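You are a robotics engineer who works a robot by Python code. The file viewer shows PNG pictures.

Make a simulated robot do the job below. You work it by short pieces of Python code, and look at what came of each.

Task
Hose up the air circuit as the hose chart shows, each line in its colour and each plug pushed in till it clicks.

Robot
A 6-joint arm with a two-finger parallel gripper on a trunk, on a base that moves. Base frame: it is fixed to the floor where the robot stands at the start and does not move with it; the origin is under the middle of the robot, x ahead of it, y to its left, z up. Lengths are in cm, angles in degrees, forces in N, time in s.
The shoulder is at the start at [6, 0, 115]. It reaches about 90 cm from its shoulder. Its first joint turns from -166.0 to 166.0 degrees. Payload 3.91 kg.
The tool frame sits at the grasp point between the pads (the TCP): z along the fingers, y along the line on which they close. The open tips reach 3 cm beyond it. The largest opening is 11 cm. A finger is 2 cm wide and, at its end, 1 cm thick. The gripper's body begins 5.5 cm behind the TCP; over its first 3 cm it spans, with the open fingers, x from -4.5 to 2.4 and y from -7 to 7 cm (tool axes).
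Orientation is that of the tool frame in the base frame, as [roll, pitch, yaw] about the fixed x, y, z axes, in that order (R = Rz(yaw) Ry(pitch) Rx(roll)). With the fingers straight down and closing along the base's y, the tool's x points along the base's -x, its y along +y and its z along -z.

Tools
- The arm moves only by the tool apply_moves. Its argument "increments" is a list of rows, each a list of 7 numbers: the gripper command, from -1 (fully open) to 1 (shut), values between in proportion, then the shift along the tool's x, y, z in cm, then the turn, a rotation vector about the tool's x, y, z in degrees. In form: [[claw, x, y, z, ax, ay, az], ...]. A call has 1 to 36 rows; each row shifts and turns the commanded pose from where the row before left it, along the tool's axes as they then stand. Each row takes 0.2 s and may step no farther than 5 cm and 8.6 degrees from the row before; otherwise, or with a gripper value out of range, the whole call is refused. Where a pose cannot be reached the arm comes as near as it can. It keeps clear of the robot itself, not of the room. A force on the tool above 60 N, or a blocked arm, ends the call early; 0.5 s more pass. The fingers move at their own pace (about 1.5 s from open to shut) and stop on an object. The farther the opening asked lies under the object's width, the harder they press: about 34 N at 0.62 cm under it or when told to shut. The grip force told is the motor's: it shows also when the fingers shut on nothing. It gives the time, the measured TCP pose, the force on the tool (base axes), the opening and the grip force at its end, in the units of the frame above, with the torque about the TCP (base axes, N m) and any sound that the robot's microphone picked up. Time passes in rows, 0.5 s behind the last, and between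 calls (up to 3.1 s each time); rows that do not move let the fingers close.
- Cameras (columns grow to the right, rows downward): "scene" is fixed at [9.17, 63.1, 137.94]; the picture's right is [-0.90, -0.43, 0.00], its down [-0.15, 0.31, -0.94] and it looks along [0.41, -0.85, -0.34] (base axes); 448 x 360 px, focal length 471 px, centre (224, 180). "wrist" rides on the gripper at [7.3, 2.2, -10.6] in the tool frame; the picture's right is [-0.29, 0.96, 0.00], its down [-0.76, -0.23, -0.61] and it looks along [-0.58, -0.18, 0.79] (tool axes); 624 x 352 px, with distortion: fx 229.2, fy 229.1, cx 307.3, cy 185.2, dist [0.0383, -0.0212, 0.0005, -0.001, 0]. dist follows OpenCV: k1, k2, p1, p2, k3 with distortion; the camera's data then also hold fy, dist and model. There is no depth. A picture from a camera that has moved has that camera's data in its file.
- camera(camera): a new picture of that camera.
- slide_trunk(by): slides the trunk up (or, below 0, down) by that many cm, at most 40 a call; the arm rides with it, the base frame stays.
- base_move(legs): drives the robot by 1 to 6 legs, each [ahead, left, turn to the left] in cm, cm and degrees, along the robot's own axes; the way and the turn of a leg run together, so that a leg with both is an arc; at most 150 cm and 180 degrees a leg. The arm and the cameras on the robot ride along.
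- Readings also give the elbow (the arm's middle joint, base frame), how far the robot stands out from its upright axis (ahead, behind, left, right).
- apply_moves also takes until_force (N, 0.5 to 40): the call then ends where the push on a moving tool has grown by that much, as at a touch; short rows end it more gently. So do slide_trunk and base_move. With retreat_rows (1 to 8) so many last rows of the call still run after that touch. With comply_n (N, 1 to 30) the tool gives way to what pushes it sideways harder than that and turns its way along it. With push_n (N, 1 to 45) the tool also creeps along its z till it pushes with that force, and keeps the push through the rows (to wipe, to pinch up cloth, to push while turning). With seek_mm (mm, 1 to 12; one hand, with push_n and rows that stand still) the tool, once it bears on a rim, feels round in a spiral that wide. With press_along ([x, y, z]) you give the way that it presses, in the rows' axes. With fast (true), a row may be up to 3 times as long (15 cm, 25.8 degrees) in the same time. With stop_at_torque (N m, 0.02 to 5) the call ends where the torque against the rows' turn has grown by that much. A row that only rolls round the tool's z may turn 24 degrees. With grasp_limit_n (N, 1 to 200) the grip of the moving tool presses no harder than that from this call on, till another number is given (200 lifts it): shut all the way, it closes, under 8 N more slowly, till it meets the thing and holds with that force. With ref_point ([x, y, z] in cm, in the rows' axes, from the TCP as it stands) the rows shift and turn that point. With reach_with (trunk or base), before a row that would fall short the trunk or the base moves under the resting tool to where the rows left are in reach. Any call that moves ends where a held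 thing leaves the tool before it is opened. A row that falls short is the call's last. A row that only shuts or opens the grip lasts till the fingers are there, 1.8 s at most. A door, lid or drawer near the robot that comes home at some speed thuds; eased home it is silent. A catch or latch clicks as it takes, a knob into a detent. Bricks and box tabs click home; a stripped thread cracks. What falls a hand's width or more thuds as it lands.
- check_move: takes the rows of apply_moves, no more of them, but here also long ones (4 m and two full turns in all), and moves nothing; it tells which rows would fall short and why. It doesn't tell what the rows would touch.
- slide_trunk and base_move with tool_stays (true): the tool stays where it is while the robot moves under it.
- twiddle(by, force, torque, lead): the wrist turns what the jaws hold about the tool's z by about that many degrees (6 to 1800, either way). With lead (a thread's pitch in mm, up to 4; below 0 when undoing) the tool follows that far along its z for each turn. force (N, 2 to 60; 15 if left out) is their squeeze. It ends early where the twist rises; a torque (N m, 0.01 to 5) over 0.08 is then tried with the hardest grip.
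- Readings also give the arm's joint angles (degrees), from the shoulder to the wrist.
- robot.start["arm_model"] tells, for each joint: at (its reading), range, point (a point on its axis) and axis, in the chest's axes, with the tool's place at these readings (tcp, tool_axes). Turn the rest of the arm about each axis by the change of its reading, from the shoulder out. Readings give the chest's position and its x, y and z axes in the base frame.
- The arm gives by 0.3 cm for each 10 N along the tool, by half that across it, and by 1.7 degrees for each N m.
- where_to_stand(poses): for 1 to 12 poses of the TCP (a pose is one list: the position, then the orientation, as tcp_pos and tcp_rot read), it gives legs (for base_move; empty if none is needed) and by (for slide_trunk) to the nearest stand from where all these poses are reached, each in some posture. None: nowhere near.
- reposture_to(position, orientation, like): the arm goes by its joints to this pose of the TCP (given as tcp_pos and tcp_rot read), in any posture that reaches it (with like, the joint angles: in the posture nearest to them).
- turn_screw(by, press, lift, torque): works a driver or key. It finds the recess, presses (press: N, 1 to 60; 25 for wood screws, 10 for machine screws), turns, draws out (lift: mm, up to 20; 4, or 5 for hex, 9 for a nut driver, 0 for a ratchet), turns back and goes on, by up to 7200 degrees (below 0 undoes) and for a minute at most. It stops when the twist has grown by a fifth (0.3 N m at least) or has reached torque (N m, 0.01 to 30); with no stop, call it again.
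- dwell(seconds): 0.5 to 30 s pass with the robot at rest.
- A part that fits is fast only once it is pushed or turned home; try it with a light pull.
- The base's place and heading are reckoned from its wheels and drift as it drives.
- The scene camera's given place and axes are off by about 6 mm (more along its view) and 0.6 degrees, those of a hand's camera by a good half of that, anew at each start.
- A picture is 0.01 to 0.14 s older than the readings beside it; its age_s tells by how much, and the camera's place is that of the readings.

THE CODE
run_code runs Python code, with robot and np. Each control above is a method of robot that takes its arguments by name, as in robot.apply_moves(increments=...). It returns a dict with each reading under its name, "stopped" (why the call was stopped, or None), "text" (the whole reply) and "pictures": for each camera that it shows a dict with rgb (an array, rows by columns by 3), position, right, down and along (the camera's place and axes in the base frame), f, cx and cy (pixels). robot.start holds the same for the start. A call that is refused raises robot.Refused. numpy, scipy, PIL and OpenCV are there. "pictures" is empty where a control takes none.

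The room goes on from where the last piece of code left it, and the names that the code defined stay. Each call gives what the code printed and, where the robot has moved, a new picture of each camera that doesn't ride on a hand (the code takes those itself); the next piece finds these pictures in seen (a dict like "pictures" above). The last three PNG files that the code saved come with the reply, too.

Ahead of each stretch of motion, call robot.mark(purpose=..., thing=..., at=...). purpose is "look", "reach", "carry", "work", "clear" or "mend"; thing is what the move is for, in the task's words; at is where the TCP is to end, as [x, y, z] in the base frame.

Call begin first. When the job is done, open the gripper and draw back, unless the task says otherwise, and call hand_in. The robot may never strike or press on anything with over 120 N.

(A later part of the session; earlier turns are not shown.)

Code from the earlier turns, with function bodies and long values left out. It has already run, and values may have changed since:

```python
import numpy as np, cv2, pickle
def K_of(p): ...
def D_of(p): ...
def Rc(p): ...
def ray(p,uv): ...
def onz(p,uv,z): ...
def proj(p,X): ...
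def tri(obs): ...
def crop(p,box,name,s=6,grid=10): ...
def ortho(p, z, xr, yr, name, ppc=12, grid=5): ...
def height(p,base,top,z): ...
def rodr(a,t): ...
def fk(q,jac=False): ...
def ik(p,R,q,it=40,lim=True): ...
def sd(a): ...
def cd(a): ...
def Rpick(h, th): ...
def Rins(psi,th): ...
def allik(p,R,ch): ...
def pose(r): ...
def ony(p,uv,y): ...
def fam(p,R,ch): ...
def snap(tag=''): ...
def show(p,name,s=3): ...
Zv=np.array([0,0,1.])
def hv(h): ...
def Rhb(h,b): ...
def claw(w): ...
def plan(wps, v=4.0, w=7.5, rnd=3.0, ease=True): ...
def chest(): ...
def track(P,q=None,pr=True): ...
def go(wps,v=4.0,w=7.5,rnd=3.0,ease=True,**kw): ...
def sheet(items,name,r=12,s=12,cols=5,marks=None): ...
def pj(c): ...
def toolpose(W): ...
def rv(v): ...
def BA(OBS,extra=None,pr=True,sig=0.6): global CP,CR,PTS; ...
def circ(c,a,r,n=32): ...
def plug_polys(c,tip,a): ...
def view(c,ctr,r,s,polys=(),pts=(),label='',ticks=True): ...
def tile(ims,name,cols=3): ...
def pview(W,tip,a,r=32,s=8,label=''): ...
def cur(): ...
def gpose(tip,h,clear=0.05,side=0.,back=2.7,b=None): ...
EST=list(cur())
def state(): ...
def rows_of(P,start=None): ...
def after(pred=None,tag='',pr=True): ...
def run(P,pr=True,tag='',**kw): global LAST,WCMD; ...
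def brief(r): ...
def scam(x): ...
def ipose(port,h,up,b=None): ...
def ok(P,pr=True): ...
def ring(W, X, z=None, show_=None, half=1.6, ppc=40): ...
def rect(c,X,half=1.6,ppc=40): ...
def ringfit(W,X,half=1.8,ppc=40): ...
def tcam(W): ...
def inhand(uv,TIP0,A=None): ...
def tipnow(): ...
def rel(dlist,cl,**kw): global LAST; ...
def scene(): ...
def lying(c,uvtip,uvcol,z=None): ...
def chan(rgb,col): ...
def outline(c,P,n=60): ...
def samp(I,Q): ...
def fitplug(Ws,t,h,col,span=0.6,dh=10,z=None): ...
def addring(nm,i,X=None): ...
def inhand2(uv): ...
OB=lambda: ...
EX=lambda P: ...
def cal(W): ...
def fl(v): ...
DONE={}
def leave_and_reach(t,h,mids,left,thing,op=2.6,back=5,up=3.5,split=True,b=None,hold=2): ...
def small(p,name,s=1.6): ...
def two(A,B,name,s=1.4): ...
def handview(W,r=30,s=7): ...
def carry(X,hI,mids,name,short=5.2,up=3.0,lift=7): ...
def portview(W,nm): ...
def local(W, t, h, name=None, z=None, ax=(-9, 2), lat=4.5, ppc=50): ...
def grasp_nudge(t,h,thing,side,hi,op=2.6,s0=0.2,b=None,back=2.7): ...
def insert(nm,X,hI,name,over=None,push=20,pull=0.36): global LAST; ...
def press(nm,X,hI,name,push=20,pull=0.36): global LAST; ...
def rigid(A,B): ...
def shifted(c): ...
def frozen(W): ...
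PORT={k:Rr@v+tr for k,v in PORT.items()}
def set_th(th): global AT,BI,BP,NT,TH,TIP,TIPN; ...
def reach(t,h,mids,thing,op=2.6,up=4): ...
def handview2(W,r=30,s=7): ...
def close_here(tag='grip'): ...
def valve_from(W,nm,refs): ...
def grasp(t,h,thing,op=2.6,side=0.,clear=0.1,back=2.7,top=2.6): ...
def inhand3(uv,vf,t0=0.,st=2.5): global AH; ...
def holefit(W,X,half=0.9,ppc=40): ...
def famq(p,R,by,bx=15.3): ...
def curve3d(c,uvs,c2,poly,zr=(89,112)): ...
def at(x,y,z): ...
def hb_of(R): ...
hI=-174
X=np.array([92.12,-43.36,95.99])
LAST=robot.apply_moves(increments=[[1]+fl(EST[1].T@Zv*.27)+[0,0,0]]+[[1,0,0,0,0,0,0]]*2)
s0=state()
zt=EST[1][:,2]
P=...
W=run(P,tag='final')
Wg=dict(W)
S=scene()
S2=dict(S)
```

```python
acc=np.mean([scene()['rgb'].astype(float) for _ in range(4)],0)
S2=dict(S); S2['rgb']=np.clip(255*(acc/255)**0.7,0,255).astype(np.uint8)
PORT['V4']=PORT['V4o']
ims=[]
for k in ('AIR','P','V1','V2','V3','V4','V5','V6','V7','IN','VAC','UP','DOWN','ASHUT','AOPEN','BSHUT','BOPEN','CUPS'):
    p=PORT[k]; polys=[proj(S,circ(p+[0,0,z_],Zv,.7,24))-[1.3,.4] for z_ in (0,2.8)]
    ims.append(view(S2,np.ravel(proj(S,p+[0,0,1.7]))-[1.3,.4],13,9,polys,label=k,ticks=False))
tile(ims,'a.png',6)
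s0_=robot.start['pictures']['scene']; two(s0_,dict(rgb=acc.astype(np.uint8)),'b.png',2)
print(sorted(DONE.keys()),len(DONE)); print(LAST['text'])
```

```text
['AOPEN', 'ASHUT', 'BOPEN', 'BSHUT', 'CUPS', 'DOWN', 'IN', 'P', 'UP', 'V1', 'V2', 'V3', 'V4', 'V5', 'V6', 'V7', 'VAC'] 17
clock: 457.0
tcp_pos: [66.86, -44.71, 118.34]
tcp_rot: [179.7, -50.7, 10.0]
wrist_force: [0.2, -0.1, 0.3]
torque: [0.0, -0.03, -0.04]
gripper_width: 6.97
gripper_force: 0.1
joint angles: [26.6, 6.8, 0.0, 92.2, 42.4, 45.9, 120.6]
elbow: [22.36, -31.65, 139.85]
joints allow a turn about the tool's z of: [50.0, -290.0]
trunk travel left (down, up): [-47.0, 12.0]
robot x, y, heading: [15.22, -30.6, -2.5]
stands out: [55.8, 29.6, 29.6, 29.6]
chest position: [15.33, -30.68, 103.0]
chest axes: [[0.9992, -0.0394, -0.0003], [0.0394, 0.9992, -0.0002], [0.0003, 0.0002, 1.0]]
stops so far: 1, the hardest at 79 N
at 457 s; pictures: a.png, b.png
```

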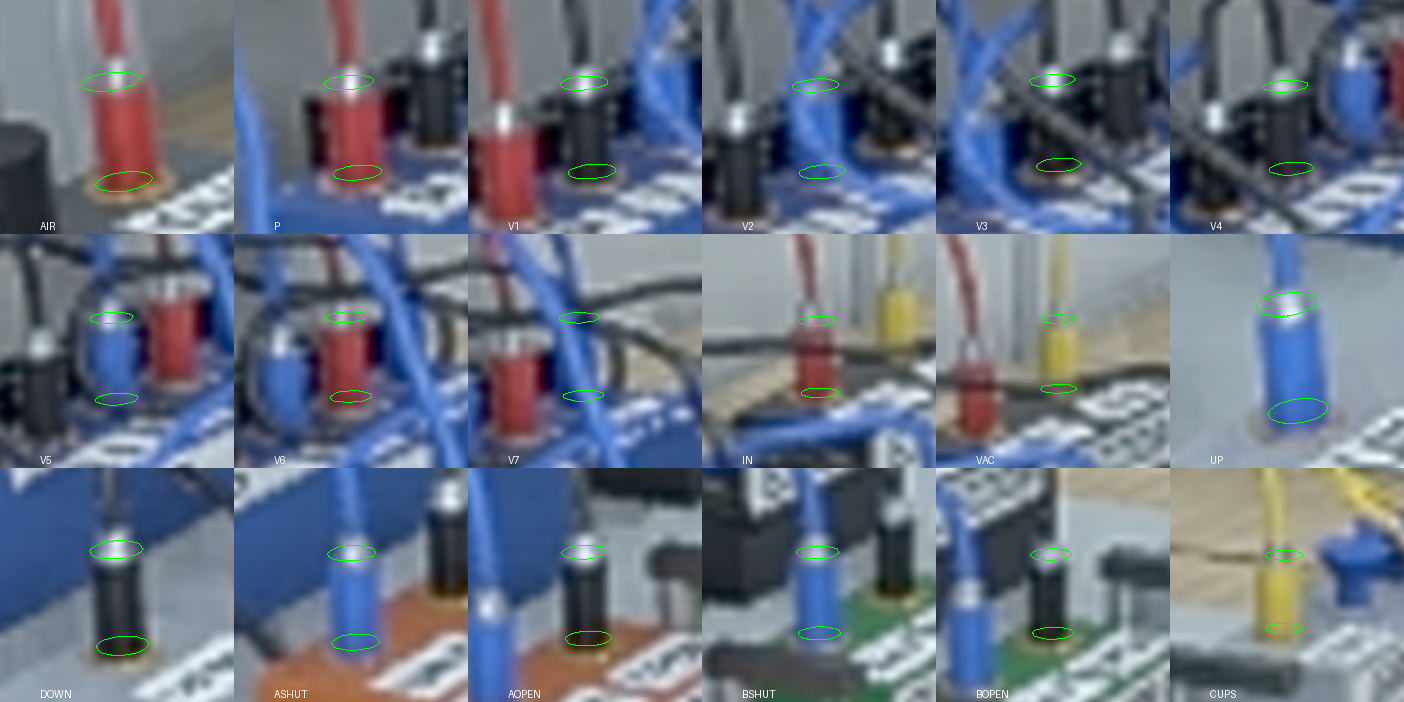

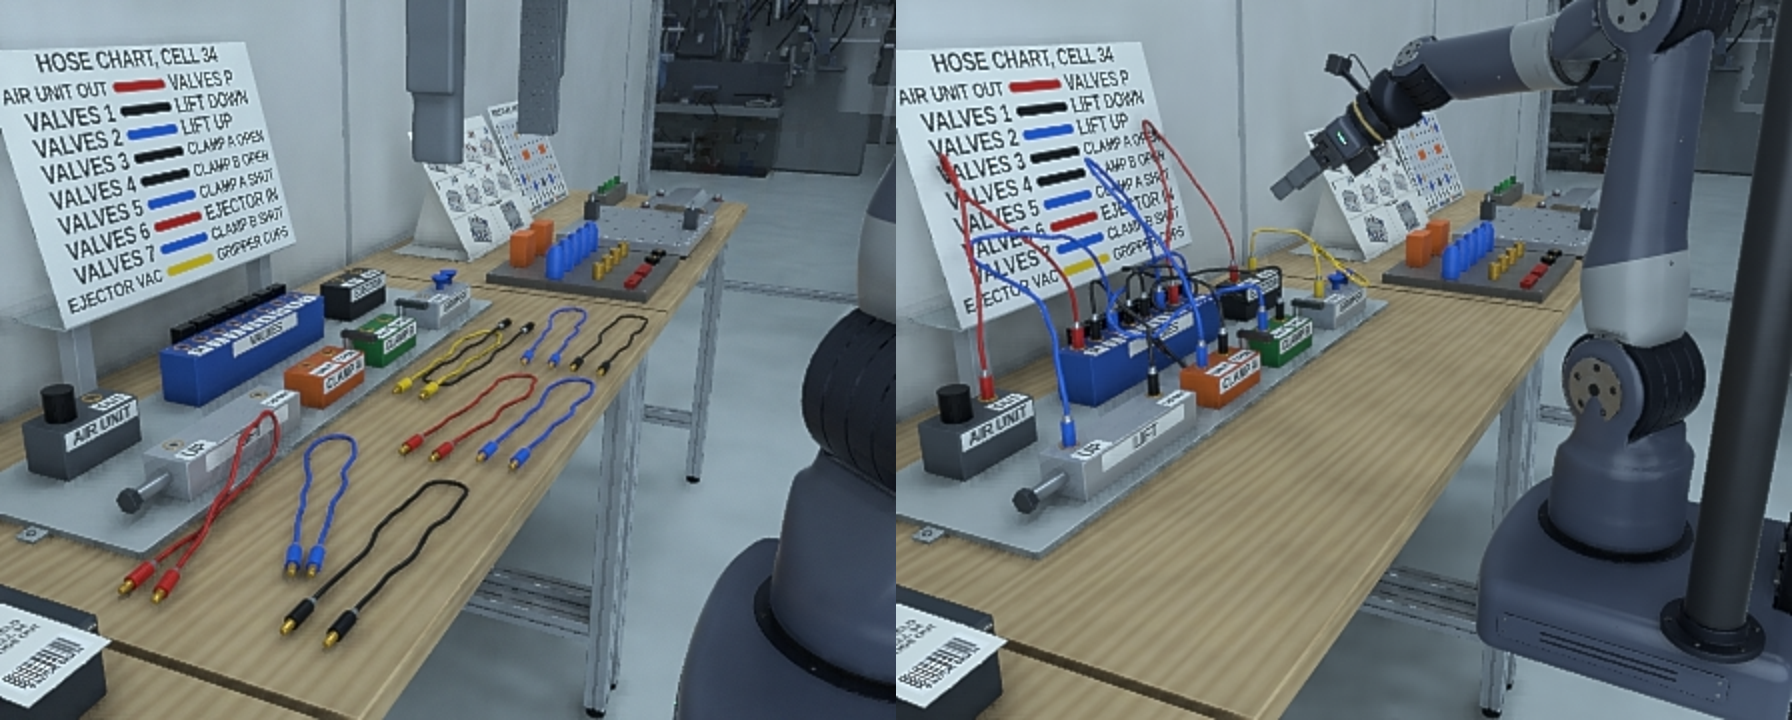

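Request:
hand_in()

```text
Handed in.
```

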